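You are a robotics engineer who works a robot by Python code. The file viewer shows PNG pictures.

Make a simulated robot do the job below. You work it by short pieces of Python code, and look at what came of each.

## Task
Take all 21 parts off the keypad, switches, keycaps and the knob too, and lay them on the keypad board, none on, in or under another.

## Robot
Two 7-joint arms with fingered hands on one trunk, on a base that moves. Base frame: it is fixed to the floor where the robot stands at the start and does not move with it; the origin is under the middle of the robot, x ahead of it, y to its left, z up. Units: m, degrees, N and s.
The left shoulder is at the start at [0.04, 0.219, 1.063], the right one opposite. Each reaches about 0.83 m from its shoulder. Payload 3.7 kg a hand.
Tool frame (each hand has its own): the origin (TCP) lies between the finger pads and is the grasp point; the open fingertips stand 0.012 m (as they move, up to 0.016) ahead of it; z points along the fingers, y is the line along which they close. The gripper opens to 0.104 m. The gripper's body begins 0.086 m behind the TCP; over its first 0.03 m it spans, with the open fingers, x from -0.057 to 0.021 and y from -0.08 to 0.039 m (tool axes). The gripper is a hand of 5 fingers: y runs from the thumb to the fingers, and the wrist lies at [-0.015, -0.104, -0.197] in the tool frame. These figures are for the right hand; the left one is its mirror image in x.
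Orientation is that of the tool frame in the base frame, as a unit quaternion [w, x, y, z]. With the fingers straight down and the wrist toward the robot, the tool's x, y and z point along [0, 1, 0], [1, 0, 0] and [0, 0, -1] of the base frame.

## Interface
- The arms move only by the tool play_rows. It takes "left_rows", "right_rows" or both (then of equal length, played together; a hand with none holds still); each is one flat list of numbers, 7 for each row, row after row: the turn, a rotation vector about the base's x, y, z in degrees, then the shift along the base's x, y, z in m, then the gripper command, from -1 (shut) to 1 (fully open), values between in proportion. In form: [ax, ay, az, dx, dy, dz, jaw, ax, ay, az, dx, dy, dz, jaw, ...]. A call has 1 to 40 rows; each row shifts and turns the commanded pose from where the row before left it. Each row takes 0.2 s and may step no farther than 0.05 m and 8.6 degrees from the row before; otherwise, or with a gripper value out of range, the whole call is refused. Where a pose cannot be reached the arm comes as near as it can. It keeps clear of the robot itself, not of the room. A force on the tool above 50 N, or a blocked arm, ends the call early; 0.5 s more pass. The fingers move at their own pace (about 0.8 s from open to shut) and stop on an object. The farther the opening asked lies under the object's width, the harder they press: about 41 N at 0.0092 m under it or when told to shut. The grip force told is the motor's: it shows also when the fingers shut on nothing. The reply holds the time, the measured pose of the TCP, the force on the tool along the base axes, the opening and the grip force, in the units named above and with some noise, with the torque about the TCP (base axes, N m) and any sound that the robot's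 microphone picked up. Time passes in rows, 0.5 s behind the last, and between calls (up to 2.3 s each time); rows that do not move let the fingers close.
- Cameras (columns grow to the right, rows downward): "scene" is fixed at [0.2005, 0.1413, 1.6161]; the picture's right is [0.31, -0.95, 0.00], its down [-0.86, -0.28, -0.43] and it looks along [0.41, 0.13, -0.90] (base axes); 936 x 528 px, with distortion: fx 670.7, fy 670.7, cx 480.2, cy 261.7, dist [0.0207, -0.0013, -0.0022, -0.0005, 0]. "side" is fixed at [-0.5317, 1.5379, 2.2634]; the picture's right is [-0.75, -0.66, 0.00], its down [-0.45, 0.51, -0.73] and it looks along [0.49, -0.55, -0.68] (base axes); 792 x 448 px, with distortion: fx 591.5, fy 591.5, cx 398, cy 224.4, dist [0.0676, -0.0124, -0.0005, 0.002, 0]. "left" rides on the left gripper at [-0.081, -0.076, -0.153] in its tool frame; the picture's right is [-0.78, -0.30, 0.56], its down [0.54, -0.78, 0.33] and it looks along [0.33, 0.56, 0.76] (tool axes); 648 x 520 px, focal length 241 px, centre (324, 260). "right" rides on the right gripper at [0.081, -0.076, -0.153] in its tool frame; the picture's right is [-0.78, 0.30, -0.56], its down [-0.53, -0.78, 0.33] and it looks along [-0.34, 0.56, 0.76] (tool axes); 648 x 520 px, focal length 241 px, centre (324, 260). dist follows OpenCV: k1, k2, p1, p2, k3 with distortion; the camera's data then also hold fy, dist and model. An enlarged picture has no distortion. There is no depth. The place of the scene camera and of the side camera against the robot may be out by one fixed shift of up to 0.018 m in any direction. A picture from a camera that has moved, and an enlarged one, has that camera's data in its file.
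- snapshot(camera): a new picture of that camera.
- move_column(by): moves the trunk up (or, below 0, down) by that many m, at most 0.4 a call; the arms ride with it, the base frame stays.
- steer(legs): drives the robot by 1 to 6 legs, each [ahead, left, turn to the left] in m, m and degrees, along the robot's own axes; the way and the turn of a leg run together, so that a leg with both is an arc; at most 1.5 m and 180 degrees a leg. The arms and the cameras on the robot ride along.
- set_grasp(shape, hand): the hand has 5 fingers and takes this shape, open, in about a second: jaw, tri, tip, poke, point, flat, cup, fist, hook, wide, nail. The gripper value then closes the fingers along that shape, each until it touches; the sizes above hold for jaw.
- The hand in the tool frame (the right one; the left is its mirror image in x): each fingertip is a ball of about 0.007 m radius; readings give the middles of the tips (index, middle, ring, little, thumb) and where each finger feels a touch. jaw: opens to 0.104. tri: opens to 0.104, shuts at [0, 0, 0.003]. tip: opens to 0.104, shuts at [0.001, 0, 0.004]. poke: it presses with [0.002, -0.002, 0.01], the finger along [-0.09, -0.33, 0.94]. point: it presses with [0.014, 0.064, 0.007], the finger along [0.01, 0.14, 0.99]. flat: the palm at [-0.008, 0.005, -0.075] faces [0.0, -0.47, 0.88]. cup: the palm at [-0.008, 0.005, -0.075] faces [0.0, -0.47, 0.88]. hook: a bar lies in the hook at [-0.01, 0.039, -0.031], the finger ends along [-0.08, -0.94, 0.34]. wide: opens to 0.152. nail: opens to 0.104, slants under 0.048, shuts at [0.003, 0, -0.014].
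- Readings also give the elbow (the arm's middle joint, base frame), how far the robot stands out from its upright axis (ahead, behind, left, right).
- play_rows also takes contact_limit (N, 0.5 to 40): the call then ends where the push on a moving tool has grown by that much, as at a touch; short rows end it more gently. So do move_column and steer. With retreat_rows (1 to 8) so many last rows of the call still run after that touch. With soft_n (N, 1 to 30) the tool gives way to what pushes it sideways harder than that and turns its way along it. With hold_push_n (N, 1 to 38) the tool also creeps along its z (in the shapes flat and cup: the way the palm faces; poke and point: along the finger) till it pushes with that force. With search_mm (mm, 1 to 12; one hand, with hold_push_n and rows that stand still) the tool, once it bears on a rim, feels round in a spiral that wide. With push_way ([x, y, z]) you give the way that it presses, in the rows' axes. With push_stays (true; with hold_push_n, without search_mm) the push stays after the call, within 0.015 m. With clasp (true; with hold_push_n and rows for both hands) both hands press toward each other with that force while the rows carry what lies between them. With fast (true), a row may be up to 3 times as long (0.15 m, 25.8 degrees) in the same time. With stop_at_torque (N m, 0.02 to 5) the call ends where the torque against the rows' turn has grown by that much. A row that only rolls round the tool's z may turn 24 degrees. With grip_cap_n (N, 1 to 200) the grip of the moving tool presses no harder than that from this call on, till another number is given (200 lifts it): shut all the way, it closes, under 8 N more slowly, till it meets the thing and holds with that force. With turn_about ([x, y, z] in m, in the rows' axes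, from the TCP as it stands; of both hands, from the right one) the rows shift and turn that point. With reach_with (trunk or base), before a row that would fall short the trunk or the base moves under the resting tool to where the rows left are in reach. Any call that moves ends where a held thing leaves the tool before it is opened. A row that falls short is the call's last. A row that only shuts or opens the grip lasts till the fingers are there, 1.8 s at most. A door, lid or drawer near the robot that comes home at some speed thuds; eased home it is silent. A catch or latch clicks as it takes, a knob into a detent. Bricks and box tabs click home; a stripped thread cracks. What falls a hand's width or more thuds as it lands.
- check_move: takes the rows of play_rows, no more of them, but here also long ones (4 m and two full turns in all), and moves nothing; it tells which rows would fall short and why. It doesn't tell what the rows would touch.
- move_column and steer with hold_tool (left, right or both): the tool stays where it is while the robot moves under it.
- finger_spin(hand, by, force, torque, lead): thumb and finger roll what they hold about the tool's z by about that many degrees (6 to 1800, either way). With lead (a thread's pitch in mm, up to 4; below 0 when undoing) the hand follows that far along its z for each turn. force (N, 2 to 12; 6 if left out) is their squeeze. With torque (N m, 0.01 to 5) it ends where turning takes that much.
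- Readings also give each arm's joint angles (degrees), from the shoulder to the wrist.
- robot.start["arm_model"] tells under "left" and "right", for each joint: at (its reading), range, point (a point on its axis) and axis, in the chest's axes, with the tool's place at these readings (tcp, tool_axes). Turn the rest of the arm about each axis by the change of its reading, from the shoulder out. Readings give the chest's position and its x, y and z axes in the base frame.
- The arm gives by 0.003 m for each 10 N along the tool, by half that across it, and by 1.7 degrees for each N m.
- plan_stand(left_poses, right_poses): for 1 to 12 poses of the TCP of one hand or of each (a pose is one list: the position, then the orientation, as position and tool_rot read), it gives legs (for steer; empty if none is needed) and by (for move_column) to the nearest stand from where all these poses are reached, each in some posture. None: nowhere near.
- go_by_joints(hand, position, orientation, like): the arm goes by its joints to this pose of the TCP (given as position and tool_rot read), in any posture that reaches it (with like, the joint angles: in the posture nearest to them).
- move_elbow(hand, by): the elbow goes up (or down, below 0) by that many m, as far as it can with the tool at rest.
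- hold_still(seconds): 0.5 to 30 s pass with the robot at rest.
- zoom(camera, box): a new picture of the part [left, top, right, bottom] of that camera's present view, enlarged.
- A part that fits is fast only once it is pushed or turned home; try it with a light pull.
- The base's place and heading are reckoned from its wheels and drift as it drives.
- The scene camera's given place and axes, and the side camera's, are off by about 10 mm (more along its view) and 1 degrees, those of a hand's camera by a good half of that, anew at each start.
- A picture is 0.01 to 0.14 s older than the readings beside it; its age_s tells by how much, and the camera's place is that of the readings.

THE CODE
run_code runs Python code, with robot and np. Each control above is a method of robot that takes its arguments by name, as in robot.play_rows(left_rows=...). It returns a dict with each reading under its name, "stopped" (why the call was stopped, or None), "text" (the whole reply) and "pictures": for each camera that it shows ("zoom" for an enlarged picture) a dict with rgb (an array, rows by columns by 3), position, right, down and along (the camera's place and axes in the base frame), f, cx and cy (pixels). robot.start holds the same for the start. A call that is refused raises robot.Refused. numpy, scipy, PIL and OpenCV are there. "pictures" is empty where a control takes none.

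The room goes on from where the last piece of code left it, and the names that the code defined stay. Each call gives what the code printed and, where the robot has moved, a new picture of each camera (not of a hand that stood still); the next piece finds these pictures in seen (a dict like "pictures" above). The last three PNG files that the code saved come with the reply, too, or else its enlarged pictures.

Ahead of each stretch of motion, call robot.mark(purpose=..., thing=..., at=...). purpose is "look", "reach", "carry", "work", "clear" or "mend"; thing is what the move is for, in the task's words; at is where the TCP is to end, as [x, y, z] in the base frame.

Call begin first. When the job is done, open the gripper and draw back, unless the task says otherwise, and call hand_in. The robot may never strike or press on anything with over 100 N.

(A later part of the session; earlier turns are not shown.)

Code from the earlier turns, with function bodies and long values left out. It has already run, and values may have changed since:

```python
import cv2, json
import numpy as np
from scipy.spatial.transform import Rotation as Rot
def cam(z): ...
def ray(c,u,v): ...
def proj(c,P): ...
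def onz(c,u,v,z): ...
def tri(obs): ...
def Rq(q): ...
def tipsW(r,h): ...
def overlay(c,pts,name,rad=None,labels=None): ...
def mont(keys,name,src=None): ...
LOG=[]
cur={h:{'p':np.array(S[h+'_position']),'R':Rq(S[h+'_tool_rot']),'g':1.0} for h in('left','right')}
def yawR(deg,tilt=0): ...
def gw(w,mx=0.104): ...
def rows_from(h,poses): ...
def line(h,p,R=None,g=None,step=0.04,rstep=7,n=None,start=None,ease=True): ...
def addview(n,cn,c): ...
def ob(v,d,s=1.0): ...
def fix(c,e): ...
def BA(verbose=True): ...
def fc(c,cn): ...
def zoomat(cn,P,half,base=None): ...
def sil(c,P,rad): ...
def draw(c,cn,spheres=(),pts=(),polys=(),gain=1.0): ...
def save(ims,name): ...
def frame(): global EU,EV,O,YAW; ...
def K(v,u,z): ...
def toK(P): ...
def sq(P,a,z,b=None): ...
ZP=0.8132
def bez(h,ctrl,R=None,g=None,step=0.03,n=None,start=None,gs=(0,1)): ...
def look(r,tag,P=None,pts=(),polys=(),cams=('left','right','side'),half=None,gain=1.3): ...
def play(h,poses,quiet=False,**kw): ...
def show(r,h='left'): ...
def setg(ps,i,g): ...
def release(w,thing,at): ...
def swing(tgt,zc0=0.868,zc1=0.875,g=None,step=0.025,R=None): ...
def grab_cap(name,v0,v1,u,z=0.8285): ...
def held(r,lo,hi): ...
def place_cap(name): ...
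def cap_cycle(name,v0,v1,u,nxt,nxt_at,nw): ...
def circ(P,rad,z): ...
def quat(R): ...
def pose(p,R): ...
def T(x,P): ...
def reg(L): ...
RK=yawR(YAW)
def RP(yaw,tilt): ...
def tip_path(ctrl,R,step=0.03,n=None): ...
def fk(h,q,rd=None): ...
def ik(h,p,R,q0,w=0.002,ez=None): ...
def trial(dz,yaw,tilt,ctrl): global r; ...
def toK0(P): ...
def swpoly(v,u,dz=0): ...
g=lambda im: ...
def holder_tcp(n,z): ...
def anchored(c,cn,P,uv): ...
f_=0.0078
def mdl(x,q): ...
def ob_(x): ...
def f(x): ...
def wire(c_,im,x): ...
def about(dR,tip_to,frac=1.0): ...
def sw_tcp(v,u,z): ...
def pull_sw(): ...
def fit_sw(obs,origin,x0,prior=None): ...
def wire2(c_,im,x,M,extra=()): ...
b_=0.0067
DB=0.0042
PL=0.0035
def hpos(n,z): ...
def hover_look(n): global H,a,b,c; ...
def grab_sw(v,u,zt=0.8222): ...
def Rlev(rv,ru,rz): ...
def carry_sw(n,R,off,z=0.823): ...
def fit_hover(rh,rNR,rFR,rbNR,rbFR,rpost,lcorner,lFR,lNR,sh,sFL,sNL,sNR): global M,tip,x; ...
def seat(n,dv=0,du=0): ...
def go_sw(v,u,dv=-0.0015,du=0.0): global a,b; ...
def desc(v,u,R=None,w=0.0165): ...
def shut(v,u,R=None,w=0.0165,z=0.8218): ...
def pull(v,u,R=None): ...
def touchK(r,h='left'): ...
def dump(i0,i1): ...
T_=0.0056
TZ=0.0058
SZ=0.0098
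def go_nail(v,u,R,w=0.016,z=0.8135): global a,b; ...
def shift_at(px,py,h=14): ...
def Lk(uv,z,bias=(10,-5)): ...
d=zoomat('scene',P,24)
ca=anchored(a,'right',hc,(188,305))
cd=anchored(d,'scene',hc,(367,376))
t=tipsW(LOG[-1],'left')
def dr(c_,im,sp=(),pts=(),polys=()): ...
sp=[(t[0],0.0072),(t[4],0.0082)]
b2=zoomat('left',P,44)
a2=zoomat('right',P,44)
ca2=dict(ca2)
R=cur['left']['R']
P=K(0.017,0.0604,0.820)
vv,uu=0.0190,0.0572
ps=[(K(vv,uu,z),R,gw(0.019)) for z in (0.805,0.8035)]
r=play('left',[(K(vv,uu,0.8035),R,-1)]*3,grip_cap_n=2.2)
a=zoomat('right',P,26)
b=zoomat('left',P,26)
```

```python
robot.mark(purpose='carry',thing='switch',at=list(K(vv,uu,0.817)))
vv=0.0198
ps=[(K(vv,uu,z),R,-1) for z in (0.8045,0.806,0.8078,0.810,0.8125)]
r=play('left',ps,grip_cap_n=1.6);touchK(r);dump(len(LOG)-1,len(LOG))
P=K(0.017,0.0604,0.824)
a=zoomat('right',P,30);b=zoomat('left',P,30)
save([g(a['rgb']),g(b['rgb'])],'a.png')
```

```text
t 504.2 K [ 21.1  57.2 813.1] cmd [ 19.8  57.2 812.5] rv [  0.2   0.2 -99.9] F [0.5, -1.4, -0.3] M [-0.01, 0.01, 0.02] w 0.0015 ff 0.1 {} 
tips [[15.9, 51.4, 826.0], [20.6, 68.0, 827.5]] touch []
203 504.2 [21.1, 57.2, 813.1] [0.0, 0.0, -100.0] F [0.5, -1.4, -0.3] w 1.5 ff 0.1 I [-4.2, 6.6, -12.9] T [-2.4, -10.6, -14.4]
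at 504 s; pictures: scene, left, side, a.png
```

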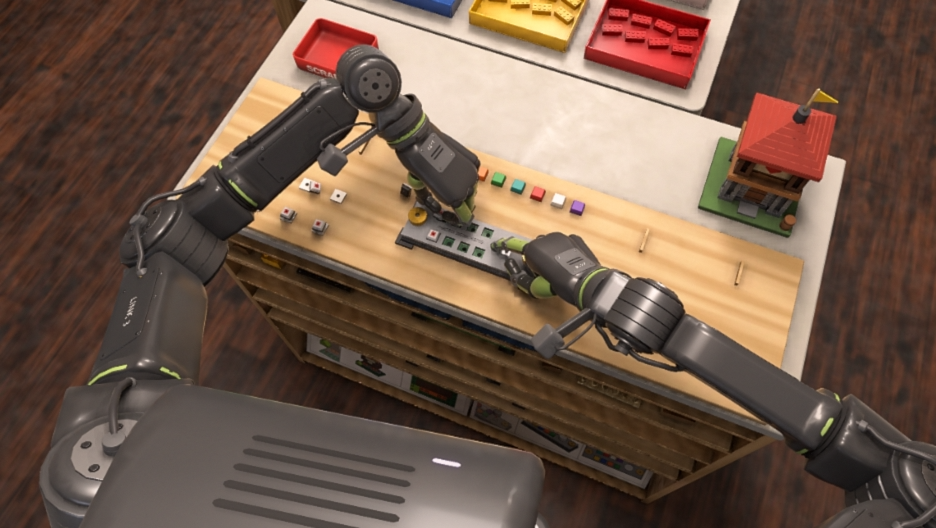

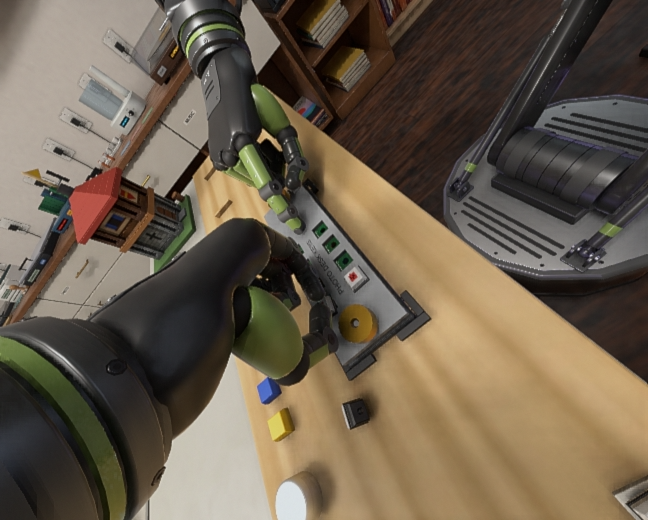

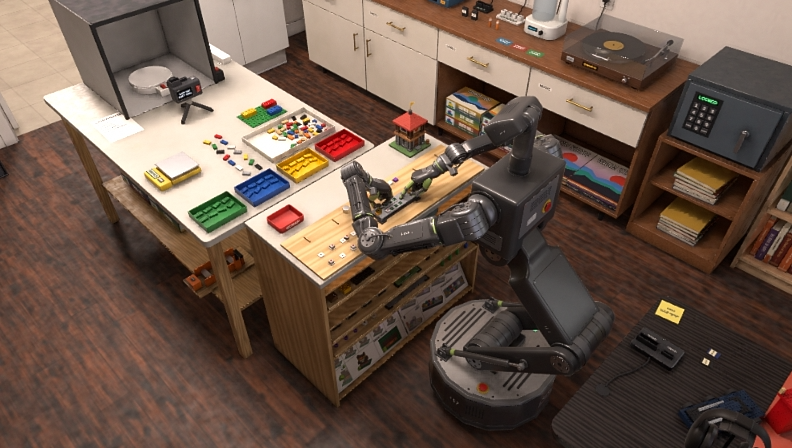

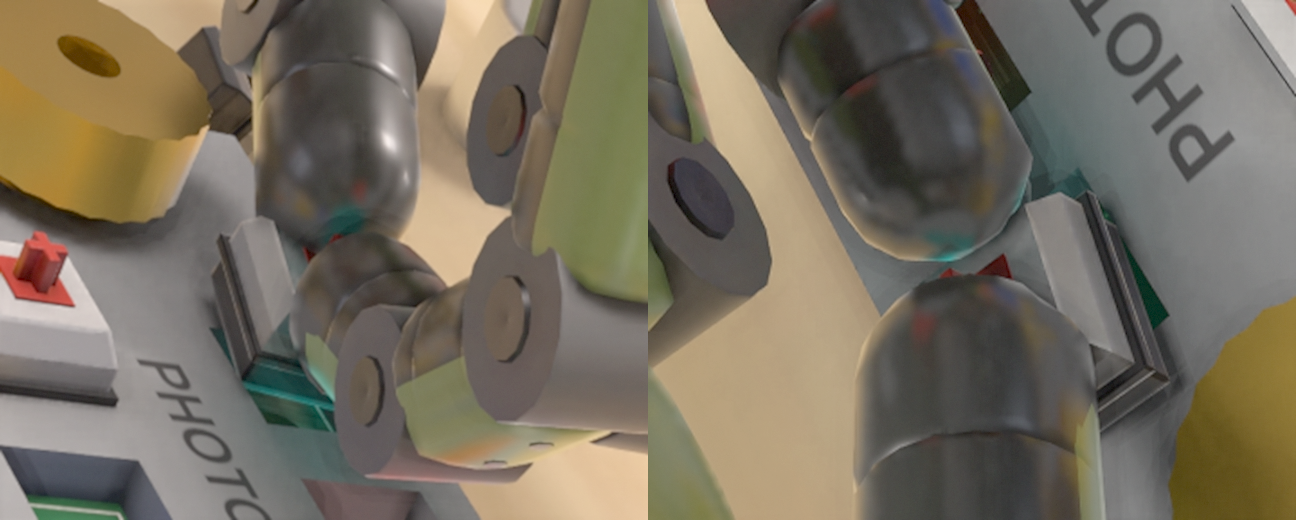

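```python
robot.mark(purpose='mend',thing='switch',at=list(K(vv,uu,0.817)))
vv=0.0205
r=play('left',[(K(vv,uu,0.815),R,gw(0.024)),(K(vv,uu,0.8165),R,gw(0.024))]);touchK(r)
if r['stopped']:
    r=play('left',[(K(vv,uu,0.8165),R,gw(0.024))]*2);touchK(r)
P=K(0.017,0.0604,0.820)
a=zoomat('right',P,24);b=zoomat('left',P,24)
save([g(a['rgb']),g(b['rgb'])],'a.png')
d=zoomat('scene',P,24)
save([g(d['rgb'])],'b.png')
```

```text
t 504.8 K [ 20.2  58.2 817.5] cmd [ 20.5  57.2 816.5] rv [  0.2   0.2 -99.9] F [-1.0, -0.4, -0.3] M [0.02, -0.03, 0.0] w 0.0243 ff 0.2 {} 
tips [[14.8, 39.6, 830.6], [22.3, 77.8, 832.0]] touch []
at 505 s; pictures: scene, left, side, a.png, b.png
```

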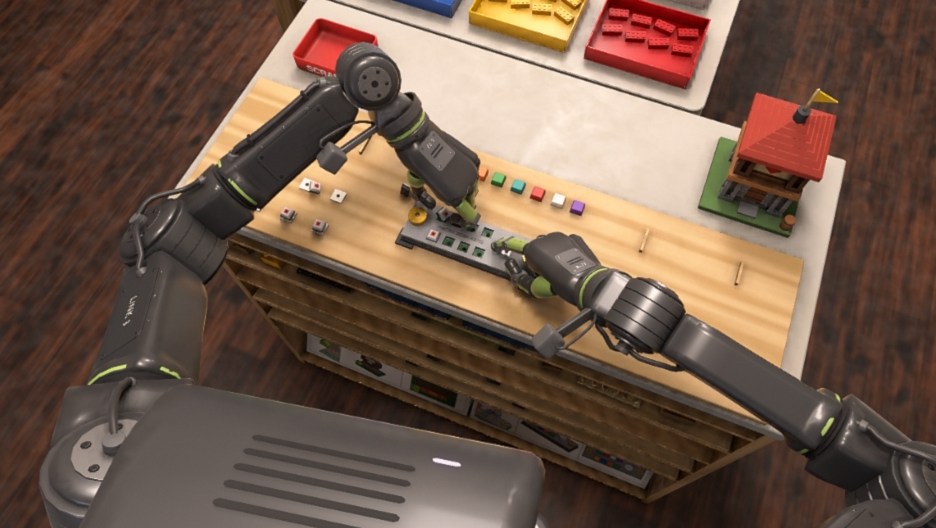

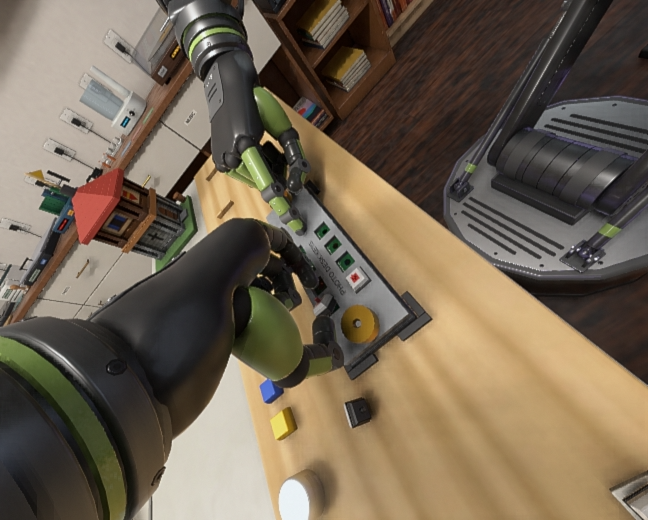

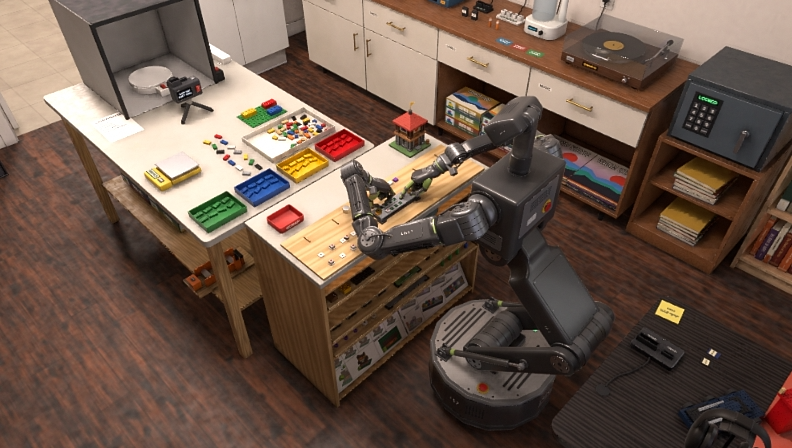

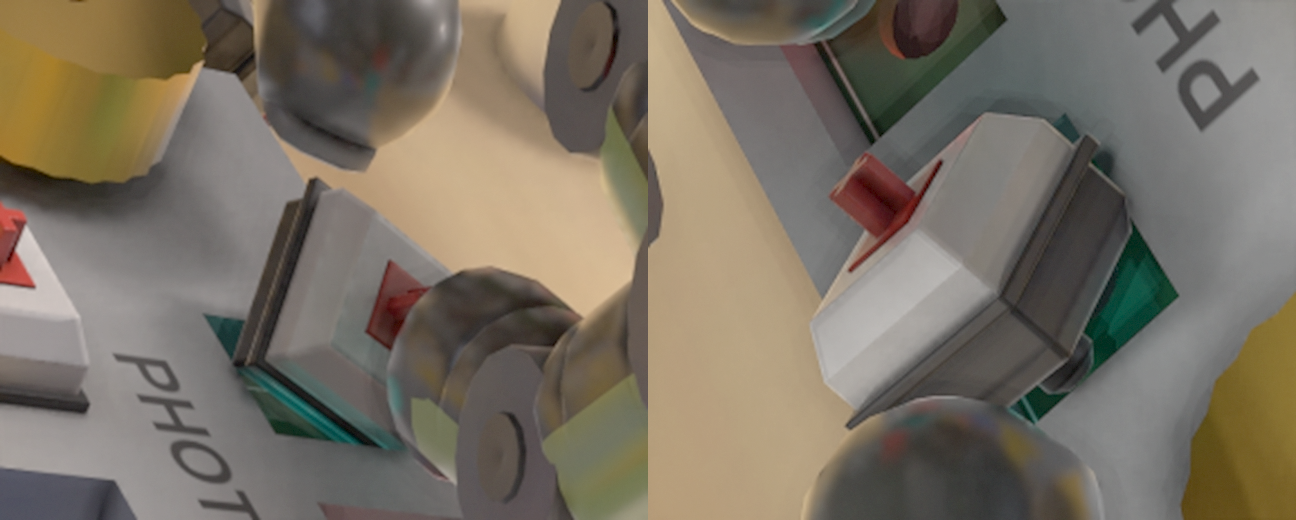

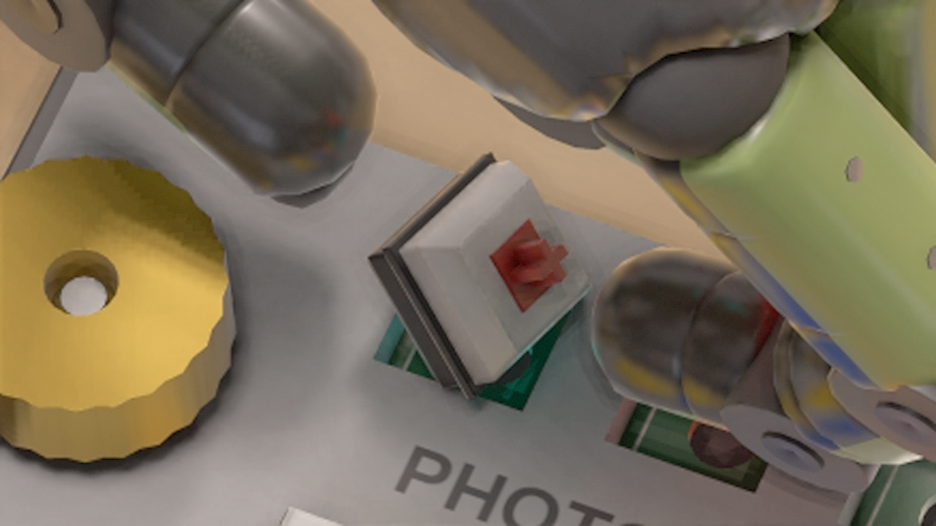

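```python
hc=onz(fc(b,'left'),531,295,ZP);print(toK(hc)*1000)
ca=anchored(a,'right',hc,(204,315));cb=fc(b,'left');cd=anchored(d,'scene',hc,(373,358))
obs=[(ca,(-f_,f_,0),(311,181),3),(ca,(-f_,-f_,0),(236,363),3),
(cb,(-f_,-f_,0),(451,146),3),(cb,(-f_,f_,0),(362,306),3),(cb,(f_,f_,0),(204,428),3),(cb,(0,0,SZ),(202,175),3),(cb,(0,0,-DB-PL),(424,376),4),
(cd,(-f_,f_,0),(369,258),3),(cd,(f_,f_,0),(488,154),3),(cd,(-f_,-f_,0),(468,399),3),(cd,(0,0,SZ),(547,263),3)]
org=K(0.017,0.0595,ZP)
x,tip,M=fit_sw(obs,org,[0,0,0.005,0.5,0,-0.3],prior=200)
print(toK(M(x,np.zeros(3)))*1000)
Rs=Rot.from_rotvec(x[3:6]);print(np.round(Rs.as_matrix(),3))
save([wire2(ca,a['rgb'],x,M),wire2(cb,b['rgb'],x,M)],'a.png')
for q in [(-f_,f_,0),(f_,f_,0),(-f_,-f_,0),(f_,-f_,0),(-T_,T_,TZ),(T_,T_,TZ),(-T_,-T_,TZ),(T_,-T_,TZ),(-b_,b_,-DB),(b_,b_,-DB),(-b_,-b_,-DB),(b_,-b_,-DB),(0,0,SZ)]:
    print(np.array(q)*1000,np.round(toK(M(x,np.array(q)))*1000,1))
```

```text
[  9.3878  66.313  813.2   ]
centre [0.8336 0.5036 5.1275] rot [ 45.7971  11.152  -19.8241] post [ 0.522   6.1157 -0.1353] res [-0.5  0.   2.8  1.5  1.3 -1.3  0.1  0.2 -0.8  0.8  1.4 -1.3  0.5 -0.6  3.  -4.4 -0.8 -0.1 -1.5 -0.8  0.2 -1.3]
[ 17.8336  60.0036 818.3275]
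[[ 0.926  0.375  0.04 ]
 [-0.229  0.645 -0.729]
 [-0.299  0.666  0.683]]
[-7.8  7.8  0. ] [ 13.5  66.8 825.9]
[7.8 7.8 0. ] [ 28.   63.2 821.2]
[-7.8 -7.8  0. ] [  7.7  56.8 815.5]
[ 7.8 -7.8  0. ] [ 22.1  53.2 810.8]
[-5.6  5.6  5.8] [ 15.   60.7 827.7]
[5.6 5.6 5.8] [ 25.4  58.1 824.3]
[-5.6 -5.6  5.8] [ 10.8  53.4 820.2]
[ 5.6 -5.6  5.8] [ 21.2  50.9 816.9]
[-6.7  6.7 -4.2] [ 14.   68.9 821.9]
[ 6.7  6.7 -4.2] [ 26.4  65.9 817.9]
[-6.7 -6.7 -4.2] [  8.9  60.3 813. ]
[ 6.7 -6.7 -4.2] [ 21.4  57.2 809. ]
[0.  0.  9.8] [ 18.2  52.9 825. ]
at 505 s; pictures: a.png
```

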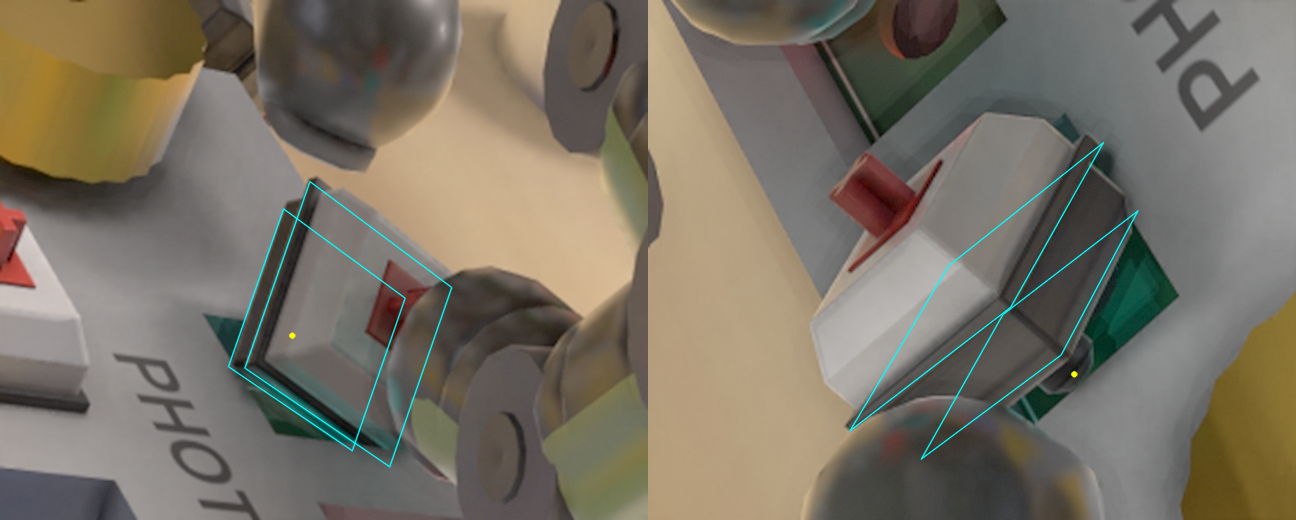

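```python
vv,uu=0.0207,0.0592
robot.mark(purpose='mend',thing='switch',at=list(K(vv,uu,0.8052)))
ps=[(K(vv,uu,z),R,gw(0.024)) for z in (0.8160,0.813,0.809,0.8055)]
r=play('left',ps,contact_limit=3);touchK(r)
a=zoomat('right',P,26);b=zoomat('left',P,26)
save([g(a['rgb']),g(b['rgb'])],'a.png')
```

```text
t 506.1 K [ 21.1  59.3 805.9] cmd [ 20.7  59.2 805.5] rv [  0.2   0.2 -99.9] F [1.3, -0.5, 1.3] M [-0.06, 0.03, 0.03] w 0.0242 ff 0.0 {} 
tips [[14.2, 40.2, 819.3], [23.2, 79.0, 820.4]] touch []
at 506 s; pictures: scene, left, side, a.png
```

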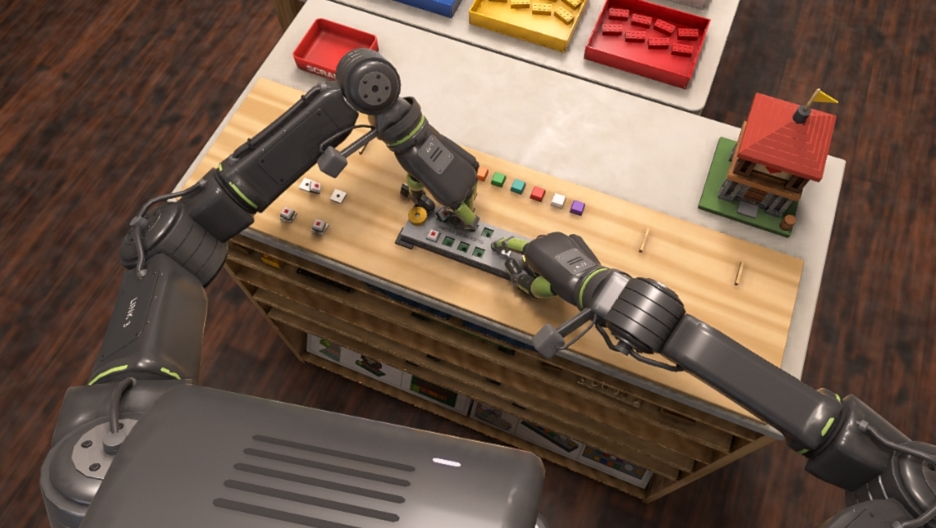

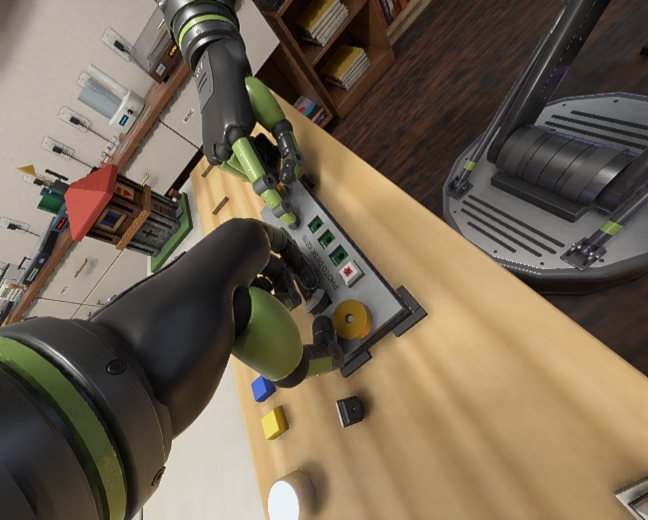

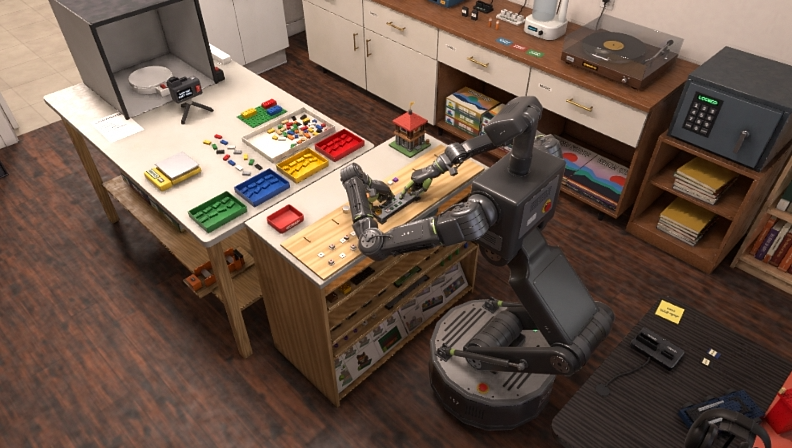

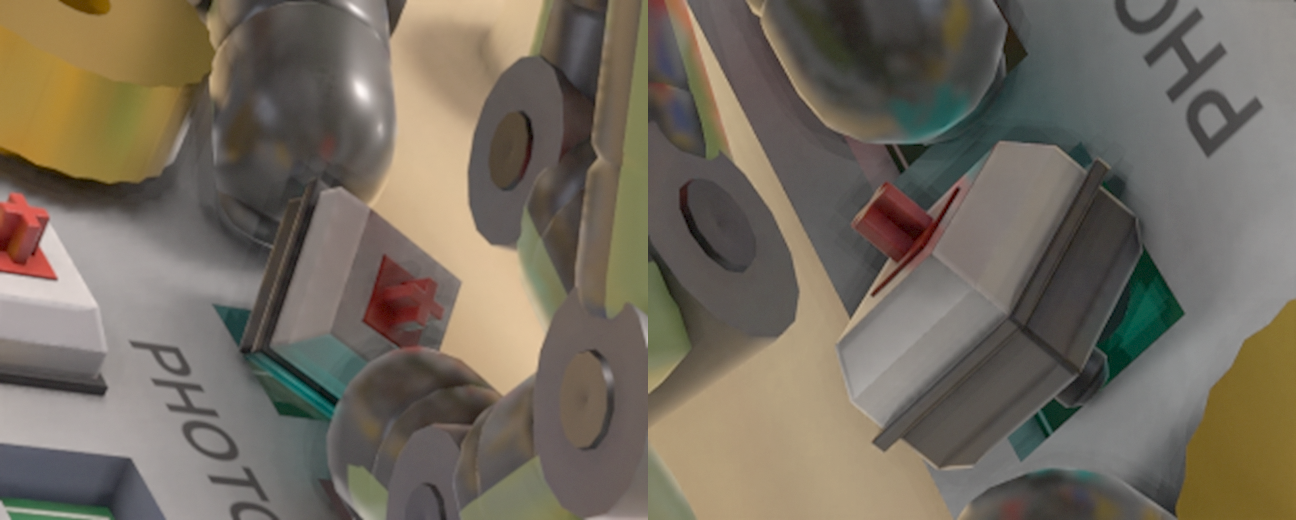

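```python
vv,uu=0.0207,0.0576
robot.mark(purpose='mend',thing='switch',at=list(K(vv,uu,0.8052)))
r=play('left',[(K(vv,uu,0.8052),R,-1)]*3,grip_cap_n=1.3);touchK(r);dump(len(LOG)-1,len(LOG))
a=zoomat('right',P,26);b=zoomat('left',P,26)
save([g(a['rgb']),g(b['rgb'])],'a.png')
```

```text
t 507.1 K [ 21.   58.8 805.8] cmd [ 20.7  57.6 805.2] rv [  0.2   0.2 -99.9] F [0.3, 0.3, 3.4] M [-0.04, 0.07, -0.03] w 0.0049 ff 1.5 {} 
tips [[15.4, 52.9, 819.2], [21.6, 73.4, 820.2]] touch []
206 507.1 [21.0, 58.8, 805.8] [0.0, 0.0, -100.0] F [0.3, 0.3, 3.4] w 4.9 ff 1.5 I [-4.5, 6.7, -13.4] T [-1.9, -14.5, -14.3]
at 507 s; pictures: scene, left, side, a.png
```

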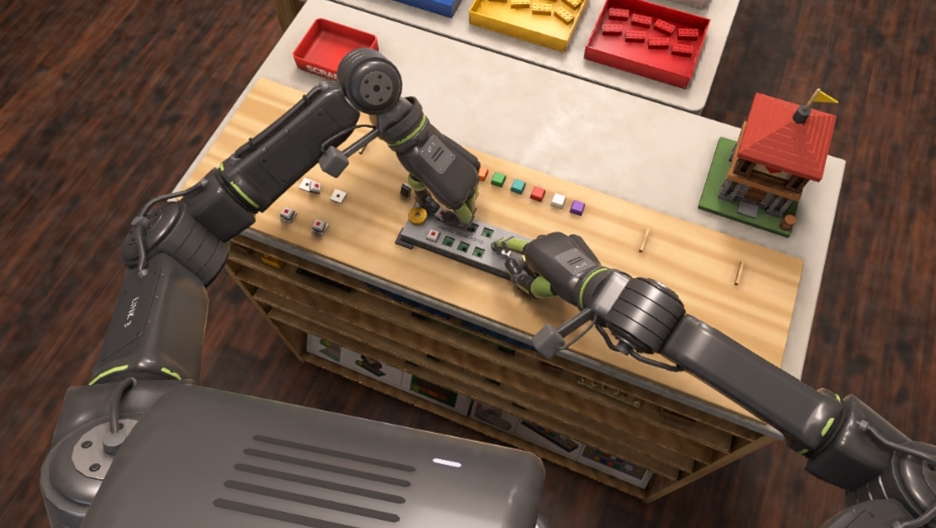

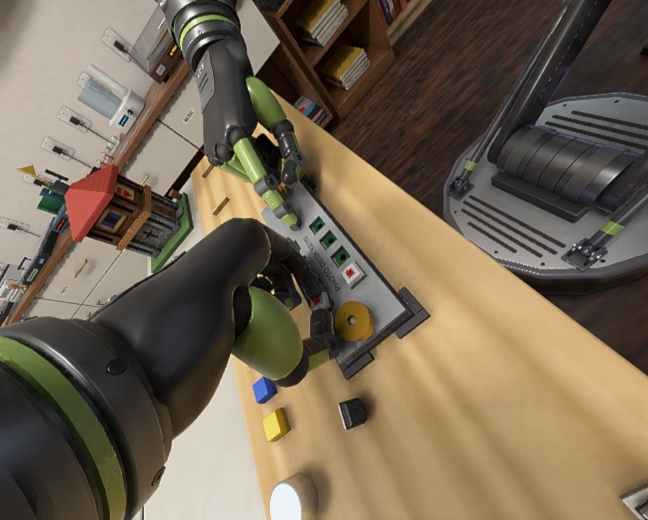

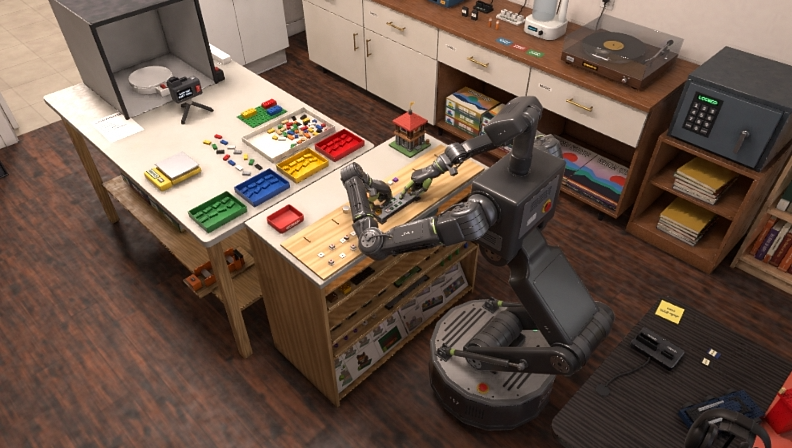

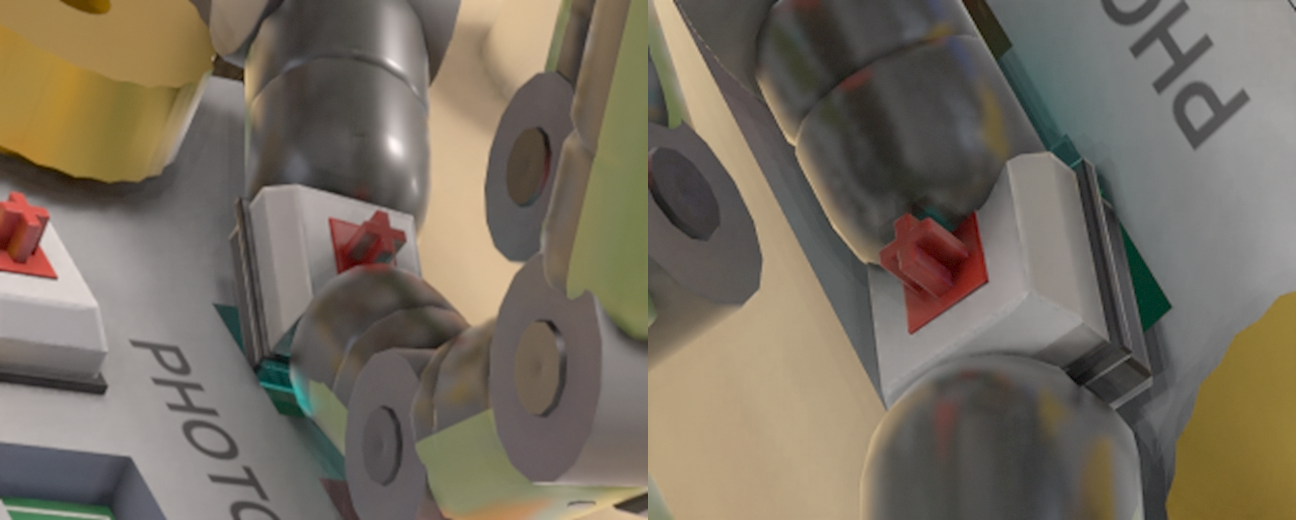

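```python
robot.mark(purpose='carry',thing='switch',at=list(K(vv,uu,0.821)))
uu=0.0582
ps=[(K(vv,uu,z),R,-1) for z in (0.8065,0.808,0.810,0.813,0.817,0.821)]
r=play('left',ps,grip_cap_n=1.6);touchK(r);dump(len(LOG)-1,len(LOG))
P=K(0.018,0.062,0.834)
a=zoomat('right',P,30);b=zoomat('left',P,30)
save([g(a['rgb']),g(b['rgb'])],'a.png')
```

```text
t 508.8 K [ 21.1  58.8 821.6] cmd [ 20.7  58.2 821. ] rv [  0.2   0.2 -99.9] F [0.3, 0.3, -0.8] M [-0.02, -0.01, -0.01] w 0.0003 ff 1.5 {} 
tips [[16.7, 56.0, 835.8], [22.1, 70.0, 837.0]] touch []
207 508.8 [21.1, 58.8, 821.6] [0.0, 0.0, -100.0] F [0.3, 0.3, -0.8] w 0.3 ff 1.5 I [-3.9, 3.5, -14.2] T [-1.0, -11.2, -15.4]
at 509 s; pictures: scene, left, side, a.png
```

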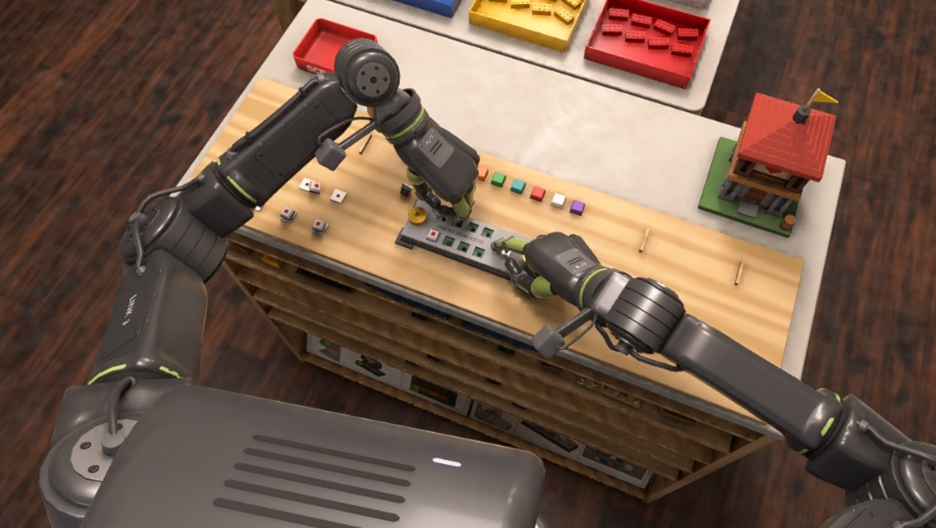

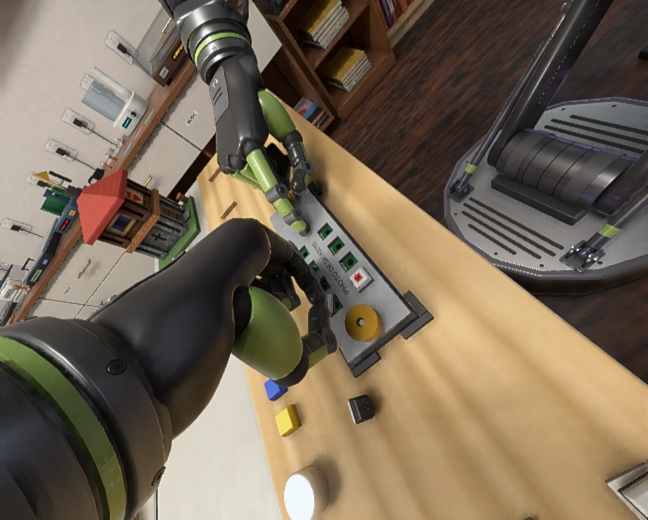

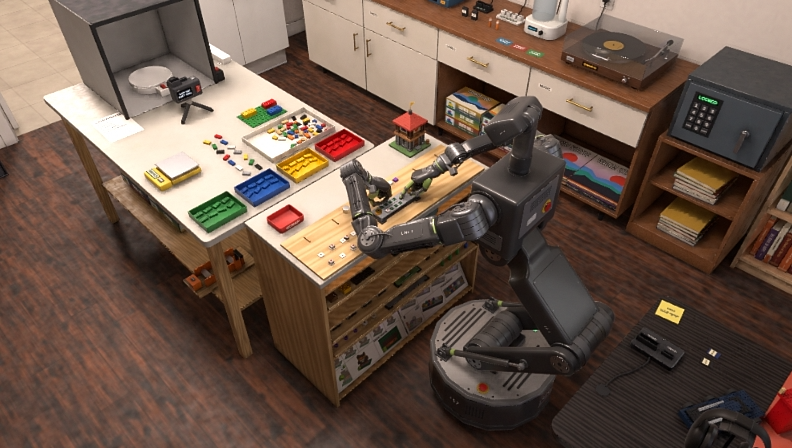

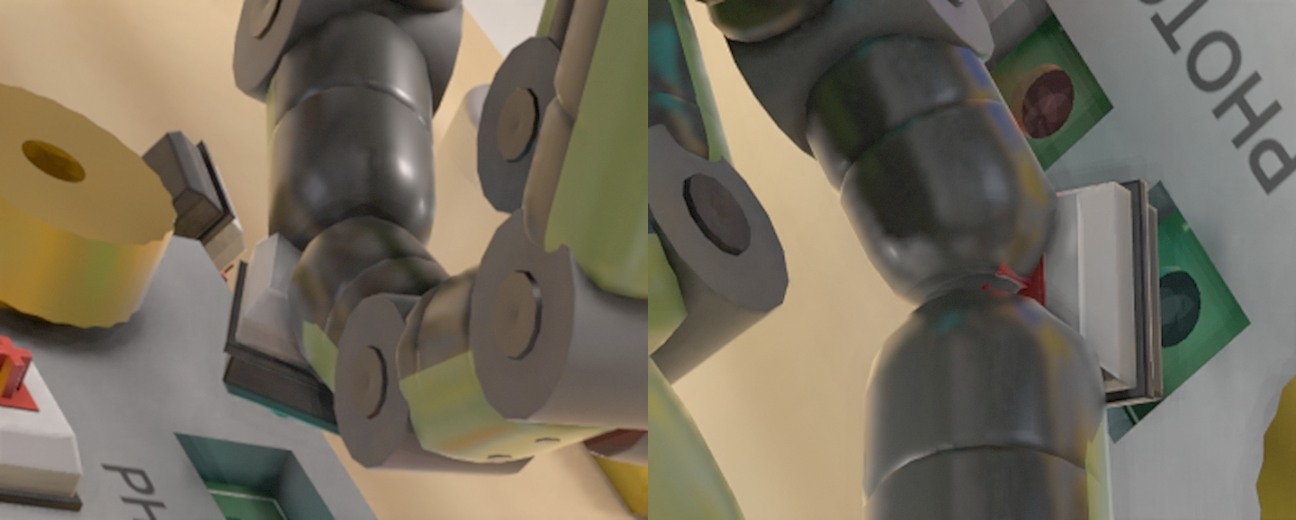

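```python
a0,b0=a,b
a=zoomat('right',P,30);b=zoomat('left',P,30)
save([g(a['rgb']),g(b['rgb'])],'a.png')
d=zoomat('scene',P,24);c=zoomat('side',P,12)
save([g(d['rgb']),g(c['rgb'])],'b.png')
```

```text
at 509 s; pictures: a.png, b.png
```

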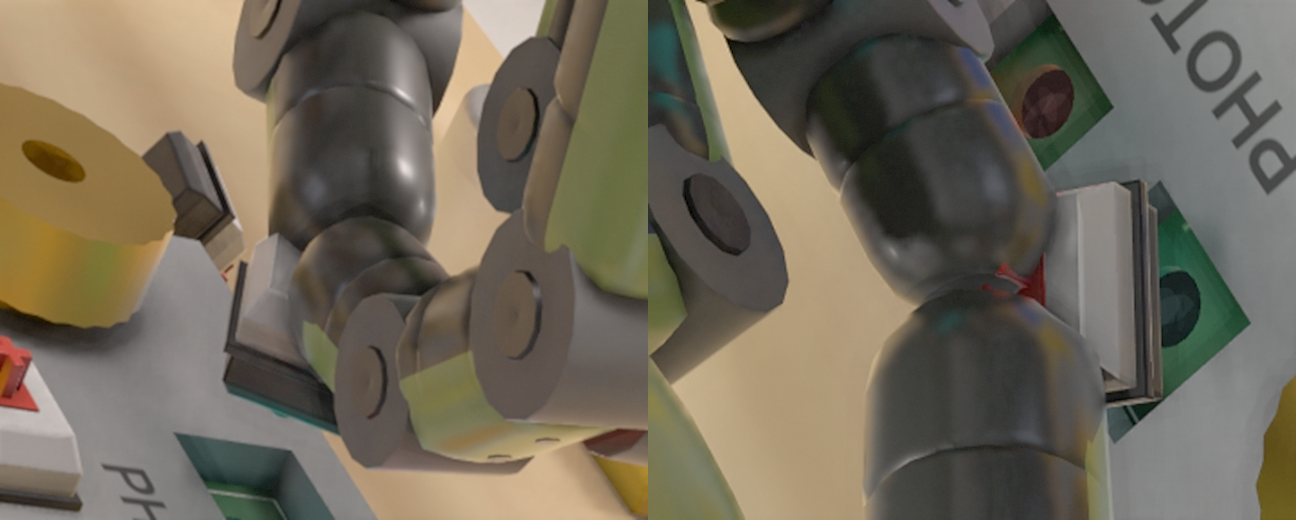

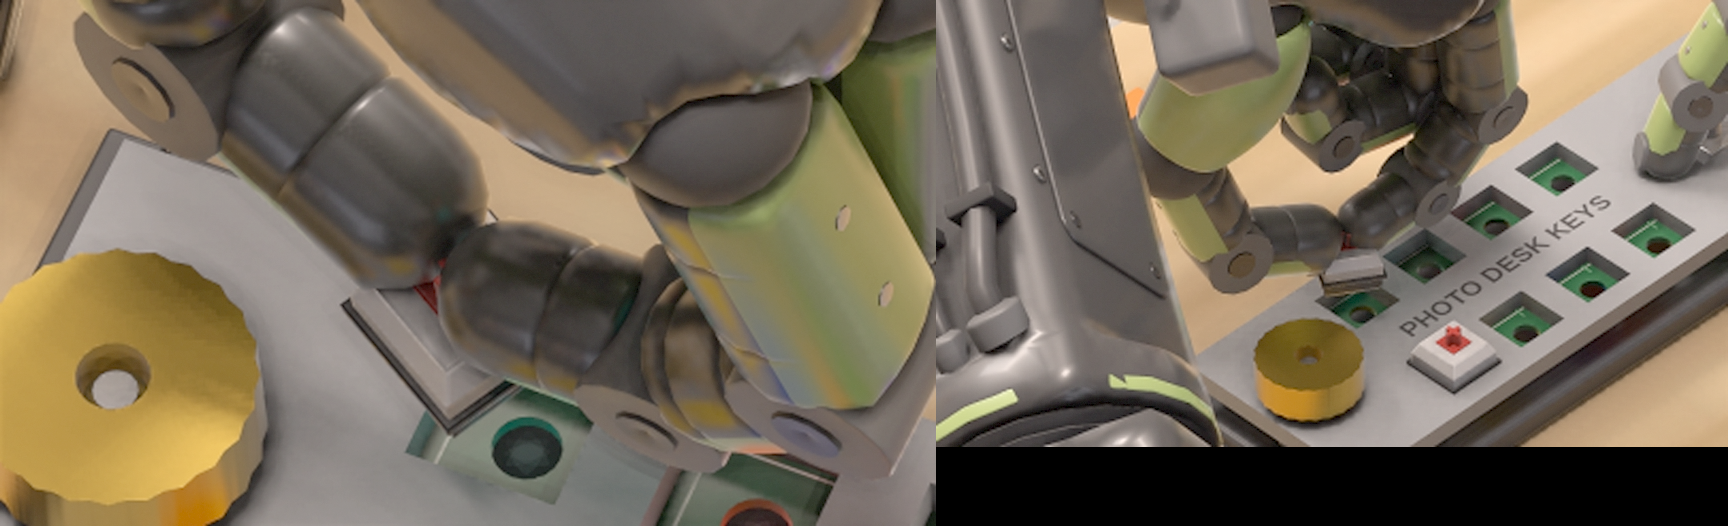

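```python
for i in range(120,len(LOG)):
    rr=LOG[i]
    if 'left_position' not in rr: continue
    rv=(Rq(rr['left_tool_rot'])*RK.inv()).as_rotvec(degrees=True)
    ft=np.array(rr['left_fingertips'])*1000
    print(i,rr['t'],np.round(toK(np.array(rr['left_position']))*1000).astype(int).tolist(),int(rv[2]),'w',round(rr['left_grip_width']*1000,1),'sp',round(np.linalg.norm(ft[0]-ft[4]),1),'ff',rr['left_finger_force'],'Fz',rr['left_force'][2],rr.get('heard',''),(rr['stopped'] or '')[:70])
```

```text
120 219.8 [14, 33, 837] 0 w 16.8 sp 32.1 ff 0.0 Fz -0.4  
121 221.3 [15, 33, 826] 0 w 18.1 sp 31.0 ff 0.0 Fz 0.6  stopped in row 5 (left hand): the force on the tool changed by as much
122 223.4 [15, 33, 825] 0 w 3.9 sp 12.1 ff 9.5 Fz 4.2  
123 224.9 [17, 34, 832] 0 w 0.0 sp 7.8 ff 12.7 Fz 0.9  
124 225.9 [18, 35, 845] 0 w 12.9 sp 29.0 ff 0.1 Fz 0.3  
125 226.8 [18, 35, 844] 0 w 97.9 sp 116.6 ff 0.0 Fz -0.2  
126 230.2 [18, 33, 817] 0 w 14.5 sp 30.6 ff 0.1 Fz 0.7  
127 231.7 [17, 34, 809] 0 w 14.5 sp 30.9 ff 0.1 Fz 1.1  stopped in row 5 (left hand): the force on the tool changed by as much
128 233.6 [18, 33, 807] 0 w 2.4 sp 11.5 ff 4.7 Fz 3.5 snap 
129 235.1 [17, 35, 812] -15 w 14.2 sp 29.2 ff 0.0 Fz 0.1  
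130 236.2 [16, 35, 809] -15 w 14.2 sp 29.9 ff 0.1 Fz -0.6  stopped in row 3 (left hand): the force on the tool changed by as much
131 237.8 [19, 36, 807] -15 w 13.9 sp 29.1 ff 0.1 Fz 2.4  stopped in row 5 (left hand): the force on the tool changed by as much
132 239.7 [18, 37, 806] -15 w 6.5 sp 18.4 ff 5.0 Fz -0.4  
133 241.4 [19, 35, 805] -20 w 14.0 sp 26.0 ff 0.0 Fz 4.3 pop 
134 242.7 [18, 37, 806] -18 w 19.7 sp 31.8 ff 0.0 Fz 5.8  
135 244.5 [16, 36, 806] -18 w 6.9 sp 17.6 ff 4.8 Fz 5.7  
136 245.7 [18, 36, 806] -18 w 5.0 sp 18.2 ff 5.2 Fz -0.1  
137 247.0 [16, 36, 814] -18 w 0.8 sp 11.8 ff 5.5 Fz -0.2  
138 248.5 [18, 36, 812] -18 w 19.7 sp 33.9 ff 0.0 Fz 0.0  
139 250.1 [19, 34, 807] -18 w 19.7 sp 35.7 ff 0.1 Fz 0.0  stopped in row 4 (left hand): the force on the tool changed by as much
140 251.6 [17, 37, 813] 0 w 12.3 sp 23.8 ff 0.1 Fz -0.4  
141 253.3 [18, 35, 812] 0 w 0.0 sp 10.1 ff 5.5 Fz 0.3  
142 254.6 [17, 35, 819] 0 w 0.0 sp 8.4 ff 4.3 Fz 0.4  
143 255.6 [18, 35, 820] 0 w 0.0 sp 6.9 ff 6.3 Fz -0.2  stopped in row 3 (left hand): the held thing left the tool; the comman
144 257.2 [17, 39, 816] -9 w 21.9 sp 36.1 ff 0.0 Fz -0.3  
145 258.7 [21, 40, 807] -9 w 21.9 sp 36.1 ff 0.0 Fz 0.2  
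146 260.6 [20, 40, 807] -9 w 7.2 sp 17.9 ff 6.9 Fz 1.2 pop 
147 262.1 [19, 41, 829] -9 w 1.4 sp 11.5 ff 4.7 Fz -0.3  
148 263.2 [28, 68, 832] -7 w 0.0 sp 11.0 ff 3.6 Fz -0.4  stopped in row 4 (left hand): the held thing left the tool; the comman
149 264.9 [2, 214, 808] 0 w 0.0 sp 11.9 ff 3.5 Fz 0.3  
150 278.4 [-5, 175, 868] 0 w 16.5 sp 31.3 ff 0.0 Fz -0.4  
151 279.6 [-5, 175, 867] 0 w 99.3 sp 113.9 ff 0.1 Fz -0.2  
152 282.5 [-17, 9, 837] 0 w 14.2 sp 32.6 ff 0.1 Fz 0.1  
153 290.3 [-17, 8, 824] 0 w 14.3 sp 32.6 ff 0.1 Fz 2.2  stopped in row 5 (left hand): the force on the tool changed by as much
154 293.0 [-19, 1, 824] 0 w 0.1 sp 13.6 ff 10.7 Fz 5.7  
155 296.5 [-15, 11, 832] 0 w 18.3 sp 32.7 ff 0.1 Fz -0.5  
156 298.6 [-15, 13, 824] -4 w 18.6 sp 32.7 ff 0.1 Fz 2.3  stopped in row 5 (left hand): the force on the tool changed by as much
157 300.8 [-16, 10, 826] -4 w 0.0 sp 10.5 ff 9.0 Fz 13.0  
158 302.2 [-15, 14, 842] 0 w 15.5 sp 31.1 ff 0.1 Fz 0.4  
159 303.1 [-14, 12, 844] 0 w 93.7 sp 113.3 ff 0.1 Fz -0.6  
160 306.4 [-15, 14, 812] 0 w 13.7 sp 29.6 ff 0.1 Fz 0.2  
161 313.7 [-15, 15, 806] 0 w 14.4 sp 28.7 ff 0.1 Fz 4.4  
162 321.0 [-13, 15, 804] 0 w 5.7 sp 16.9 ff 5.2 Fz 4.6  
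163 326.0 [-13, 13, 807] 0 w 0.8 sp 16.2 ff 5.1 Fz -2.4  
164 333.3 [-14, 14, 814] 0 w 0.0 sp 8.5 ff 9.5 Fz 1.9 pop 
165 335.8 [-14, 14, 804] 0 w 16.2 sp 29.8 ff 0.0 Fz 4.4  
166 336.9 [-14, 15, 804] 0 w 10.6 sp 23.8 ff 2.3 Fz 2.2  
167 338.7 [-13, 13, 811] 0 w 1.8 sp 16.6 ff 0.2 Fz 1.4  
168 339.8 [-13, 13, 815] 0 w 0.1 sp 10.5 ff 2.8 Fz 0.1  
169 345.7 [-13, 14, 816] 0 w 0.1 sp 10.5 ff 3.0 Fz 0.9  stopped in row 1 (left hand): the held thing left the tool; the comman
170 353.0 [-13, 13, 827] 0 w 21.2 sp 37.5 ff 0.0 Fz -0.3  
171 357.9 [-20, 20, 816] 8 w 21.3 sp 37.5 ff 0.0 Fz 0.5  
172 359.4 [-19, 20, 806] 8 w 21.5 sp 37.6 ff 0.0 Fz 1.0  
173 367.5 [-19, 21, 808] 8 w 6.4 sp 20.5 ff 1.0 Fz 2.2  
174 371.0 [-19, 19, 810] 8 w 22.4 sp 38.6 ff 0.2 Fz -0.5  
175 379.0 [-15, 11, 806] 12 w 23.2 sp 38.7 ff 0.0 Fz 0.0  
176 386.9 [-17, 11, 808] 12 w 5.6 sp 21.6 ff 0.7 Fz 0.9  
177 388.2 [-18, 10, 820] 12 w 4.3 sp 21.6 ff 2.6 Fz -0.8  
178 391.9 [0, 313, 800] 3 w 4.3 sp 21.6 ff 1.4 Fz -0.4  
179 393.6 [-5, 313, 791] 4 w 5.0 sp 22.6 ff 1.7 Fz 1.1  stopped in row 5 (left hand): the force on the tool changed by as much
180 395.1 [-4, 314, 791] 4 w 21.2 sp 36.5 ff 0.0 Fz -0.1  
181 398.6 [-13, 36, 815] -7 w 16.6 sp 31.7 ff 0.0 Fz 1.2  
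182 413.1 [-11, 39, 805] -7 w 16.7 sp 31.7 ff 0.0 Fz 5.8  
183 414.9 [-12, 38, 804] -7 w 5.9 sp 16.1 ff 5.1 Fz 5.5 pop 
184 420.4 [-11, 38, 814] -7 w 1.8 sp 14.5 ff 2.8 Fz -0.8  
185 424.8 [-12, 39, 806] -6 w 16.7 sp 31.1 ff 0.1 Fz 5.6  
186 426.2 [-12, 38, 806] -6 w 9.7 sp 24.6 ff 2.4 Fz 6.5  
187 435.0 [-12, 38, 821] -7 w 6.9 sp 21.7 ff 1.7 Fz 0.0  
188 440.6 [8, 260, 800] -22 w 6.9 sp 21.7 ff 1.5 Fz 0.6  
189 451.9 [7, 269, 797] -22 w 6.9 sp 21.7 ff 1.6 Fz 0.9  
190 458.9 [7, 271, 791] -22 w 7.8 sp 23.9 ff 1.4 Fz 1.3  stopped in row 4 (left hand): the force on the tool changed by as much
191 460.4 [7, 270, 791] -22 w 20.8 sp 35.8 ff 0.0 Fz 2.2  
192 463.9 [8, 270, 792] -22 w 12.6 sp 27.3 ff 1.5 Fz 1.0  
193 464.9 [7, 269, 795] -22 w 6.9 sp 21.1 ff 0.0 Fz -0.5  
194 472.4 [7, 269, 795] -21 w 0.0 sp 11.6 ff 1.4 Fz 0.2  stopped in row 2 (left hand): the held thing left the tool; the comman
195 482.5 [23, 58, 817] -99 w 14.8 sp 30.9 ff 0.0 Fz 0.0  
196 490.7 [21, 58, 805] -99 w 15.0 sp 31.5 ff 0.2 Fz 3.2  stopped in row 5 (left hand): the force on the tool changed by as much
197 491.7 [21, 58, 804] -99 w 9.8 sp 24.4 ff 2.3 Fz 6.4  
198 493.7 [21, 57, 821] -99 w 0.1 sp 14.2 ff 0.1 Fz 0.9  
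199 494.9 [21, 60, 822] -99 w 19.5 sp 34.7 ff 0.3 Fz 0.8  
200 496.2 [20, 58, 807] -99 w 19.5 sp 34.7 ff 0.0 Fz 0.7  
201 497.8 [19, 58, 805] -99 w 19.2 sp 34.7 ff 0.0 Fz 2.1  stopped in row 2 (left hand): the force on the tool changed by as much
202 499.0 [21, 57, 803] -99 w 9.6 sp 24.1 ff 2.4 Fz 5.3  
203 504.2 [21, 57, 813] -99 w 1.5 sp 17.4 ff 0.1 Fz -0.3  
204 504.8 [20, 58, 818] -99 w 24.3 sp 39.0 ff 0.2 Fz -0.3  
205 506.1 [21, 59, 806] -99 w 24.2 sp 39.9 ff 0.0 Fz 1.3  
206 507.1 [21, 59, 806] -99 w 4.9 sp 21.4 ff 1.5 Fz 3.4  
207 508.8 [21, 59, 822] -99 w 0.3 sp 15.0 ff 1.5 Fz -0.8
at 509 s; pictures: none, as the robot has not moved
```

```python
tg=K(0.066,0.058,0.8035)
robot.mark(purpose='carry',thing='switch',at=list(K(0.066,0.058,0.798)))
ps=bez('left',[K(0.030,0.058,0.8265),K(0.068,0.058,0.828),tg],step=0.007)
print(np.round([toK(q[0])*1000 for q in ps],0).tolist())
t=robot.check_move(left_rows=rows_from('left',ps+[(tg-[0,0,0.006],R,-1)]))['text'].split('\n')[0];print(t)
assert 'every row' in t
r=play('left',ps);touchK(r);dump(len(LOG)-1,len(LOG));show(r,'right')
P=K(0.064,0.062,0.805)
a=zoomat('right',P,30);b=zoomat('left',P,30)
save([g(a['rgb']),g(b['rgb'])],'a.png')
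c=zoomat('side',P,14)
save([g(c['rgb'])],'b.png')
```

```text
[[25.0, 58.0, 823.0], [30.0, 58.0, 824.0], [37.0, 58.0, 824.0], [45.0, 58.0, 824.0], [53.0, 58.0, 822.0], [60.0, 58.0, 819.0], [64.0, 58.0, 813.0], [66.0, 58.0, 808.0], [66.0, 58.0, 804.0]]
every row is in reach
t 510.7 K [ 57.5  58.7 819.2] cmd [ 57.5  58.7 819.2] rv [  0.2   0.2 -99.9] F [-0.2, -0.9, 0.6] M [-0.01, -0.02, -0.02] w 0.0003 ff 1.8 {} STOP stopped in row 8 (left hand): the held thing left the tool; the commanded pose is now the measured one
tips [[53.1, 55.9, 833.4], [56.2, 68.9, 834.6]] touch []
208 510.7 [57.5, 58.7, 819.2] [0.0, 0.0, -100.0] F [-0.2, -0.9, 0.6] w 0.3 ff 1.8 I [-3.9, 3.5, -14.2] T [-3.1, -9.9, -15.4]  
t 510.7 K [-29.3 -82.6 800.2] cmd [-30.7 -79.6 798.9] rv [15.1 -8.  49.6] F [-0.7, -1.3, 8.9] M [0.01, -0.08, 0.0] w 0.0 ff 0.0 {} STOP stopped in row 8 (left hand): the held thing left the tool; the commanded pose is now the measured one
at 512 s; pictures: scene, left, side, a.png, b.png
```

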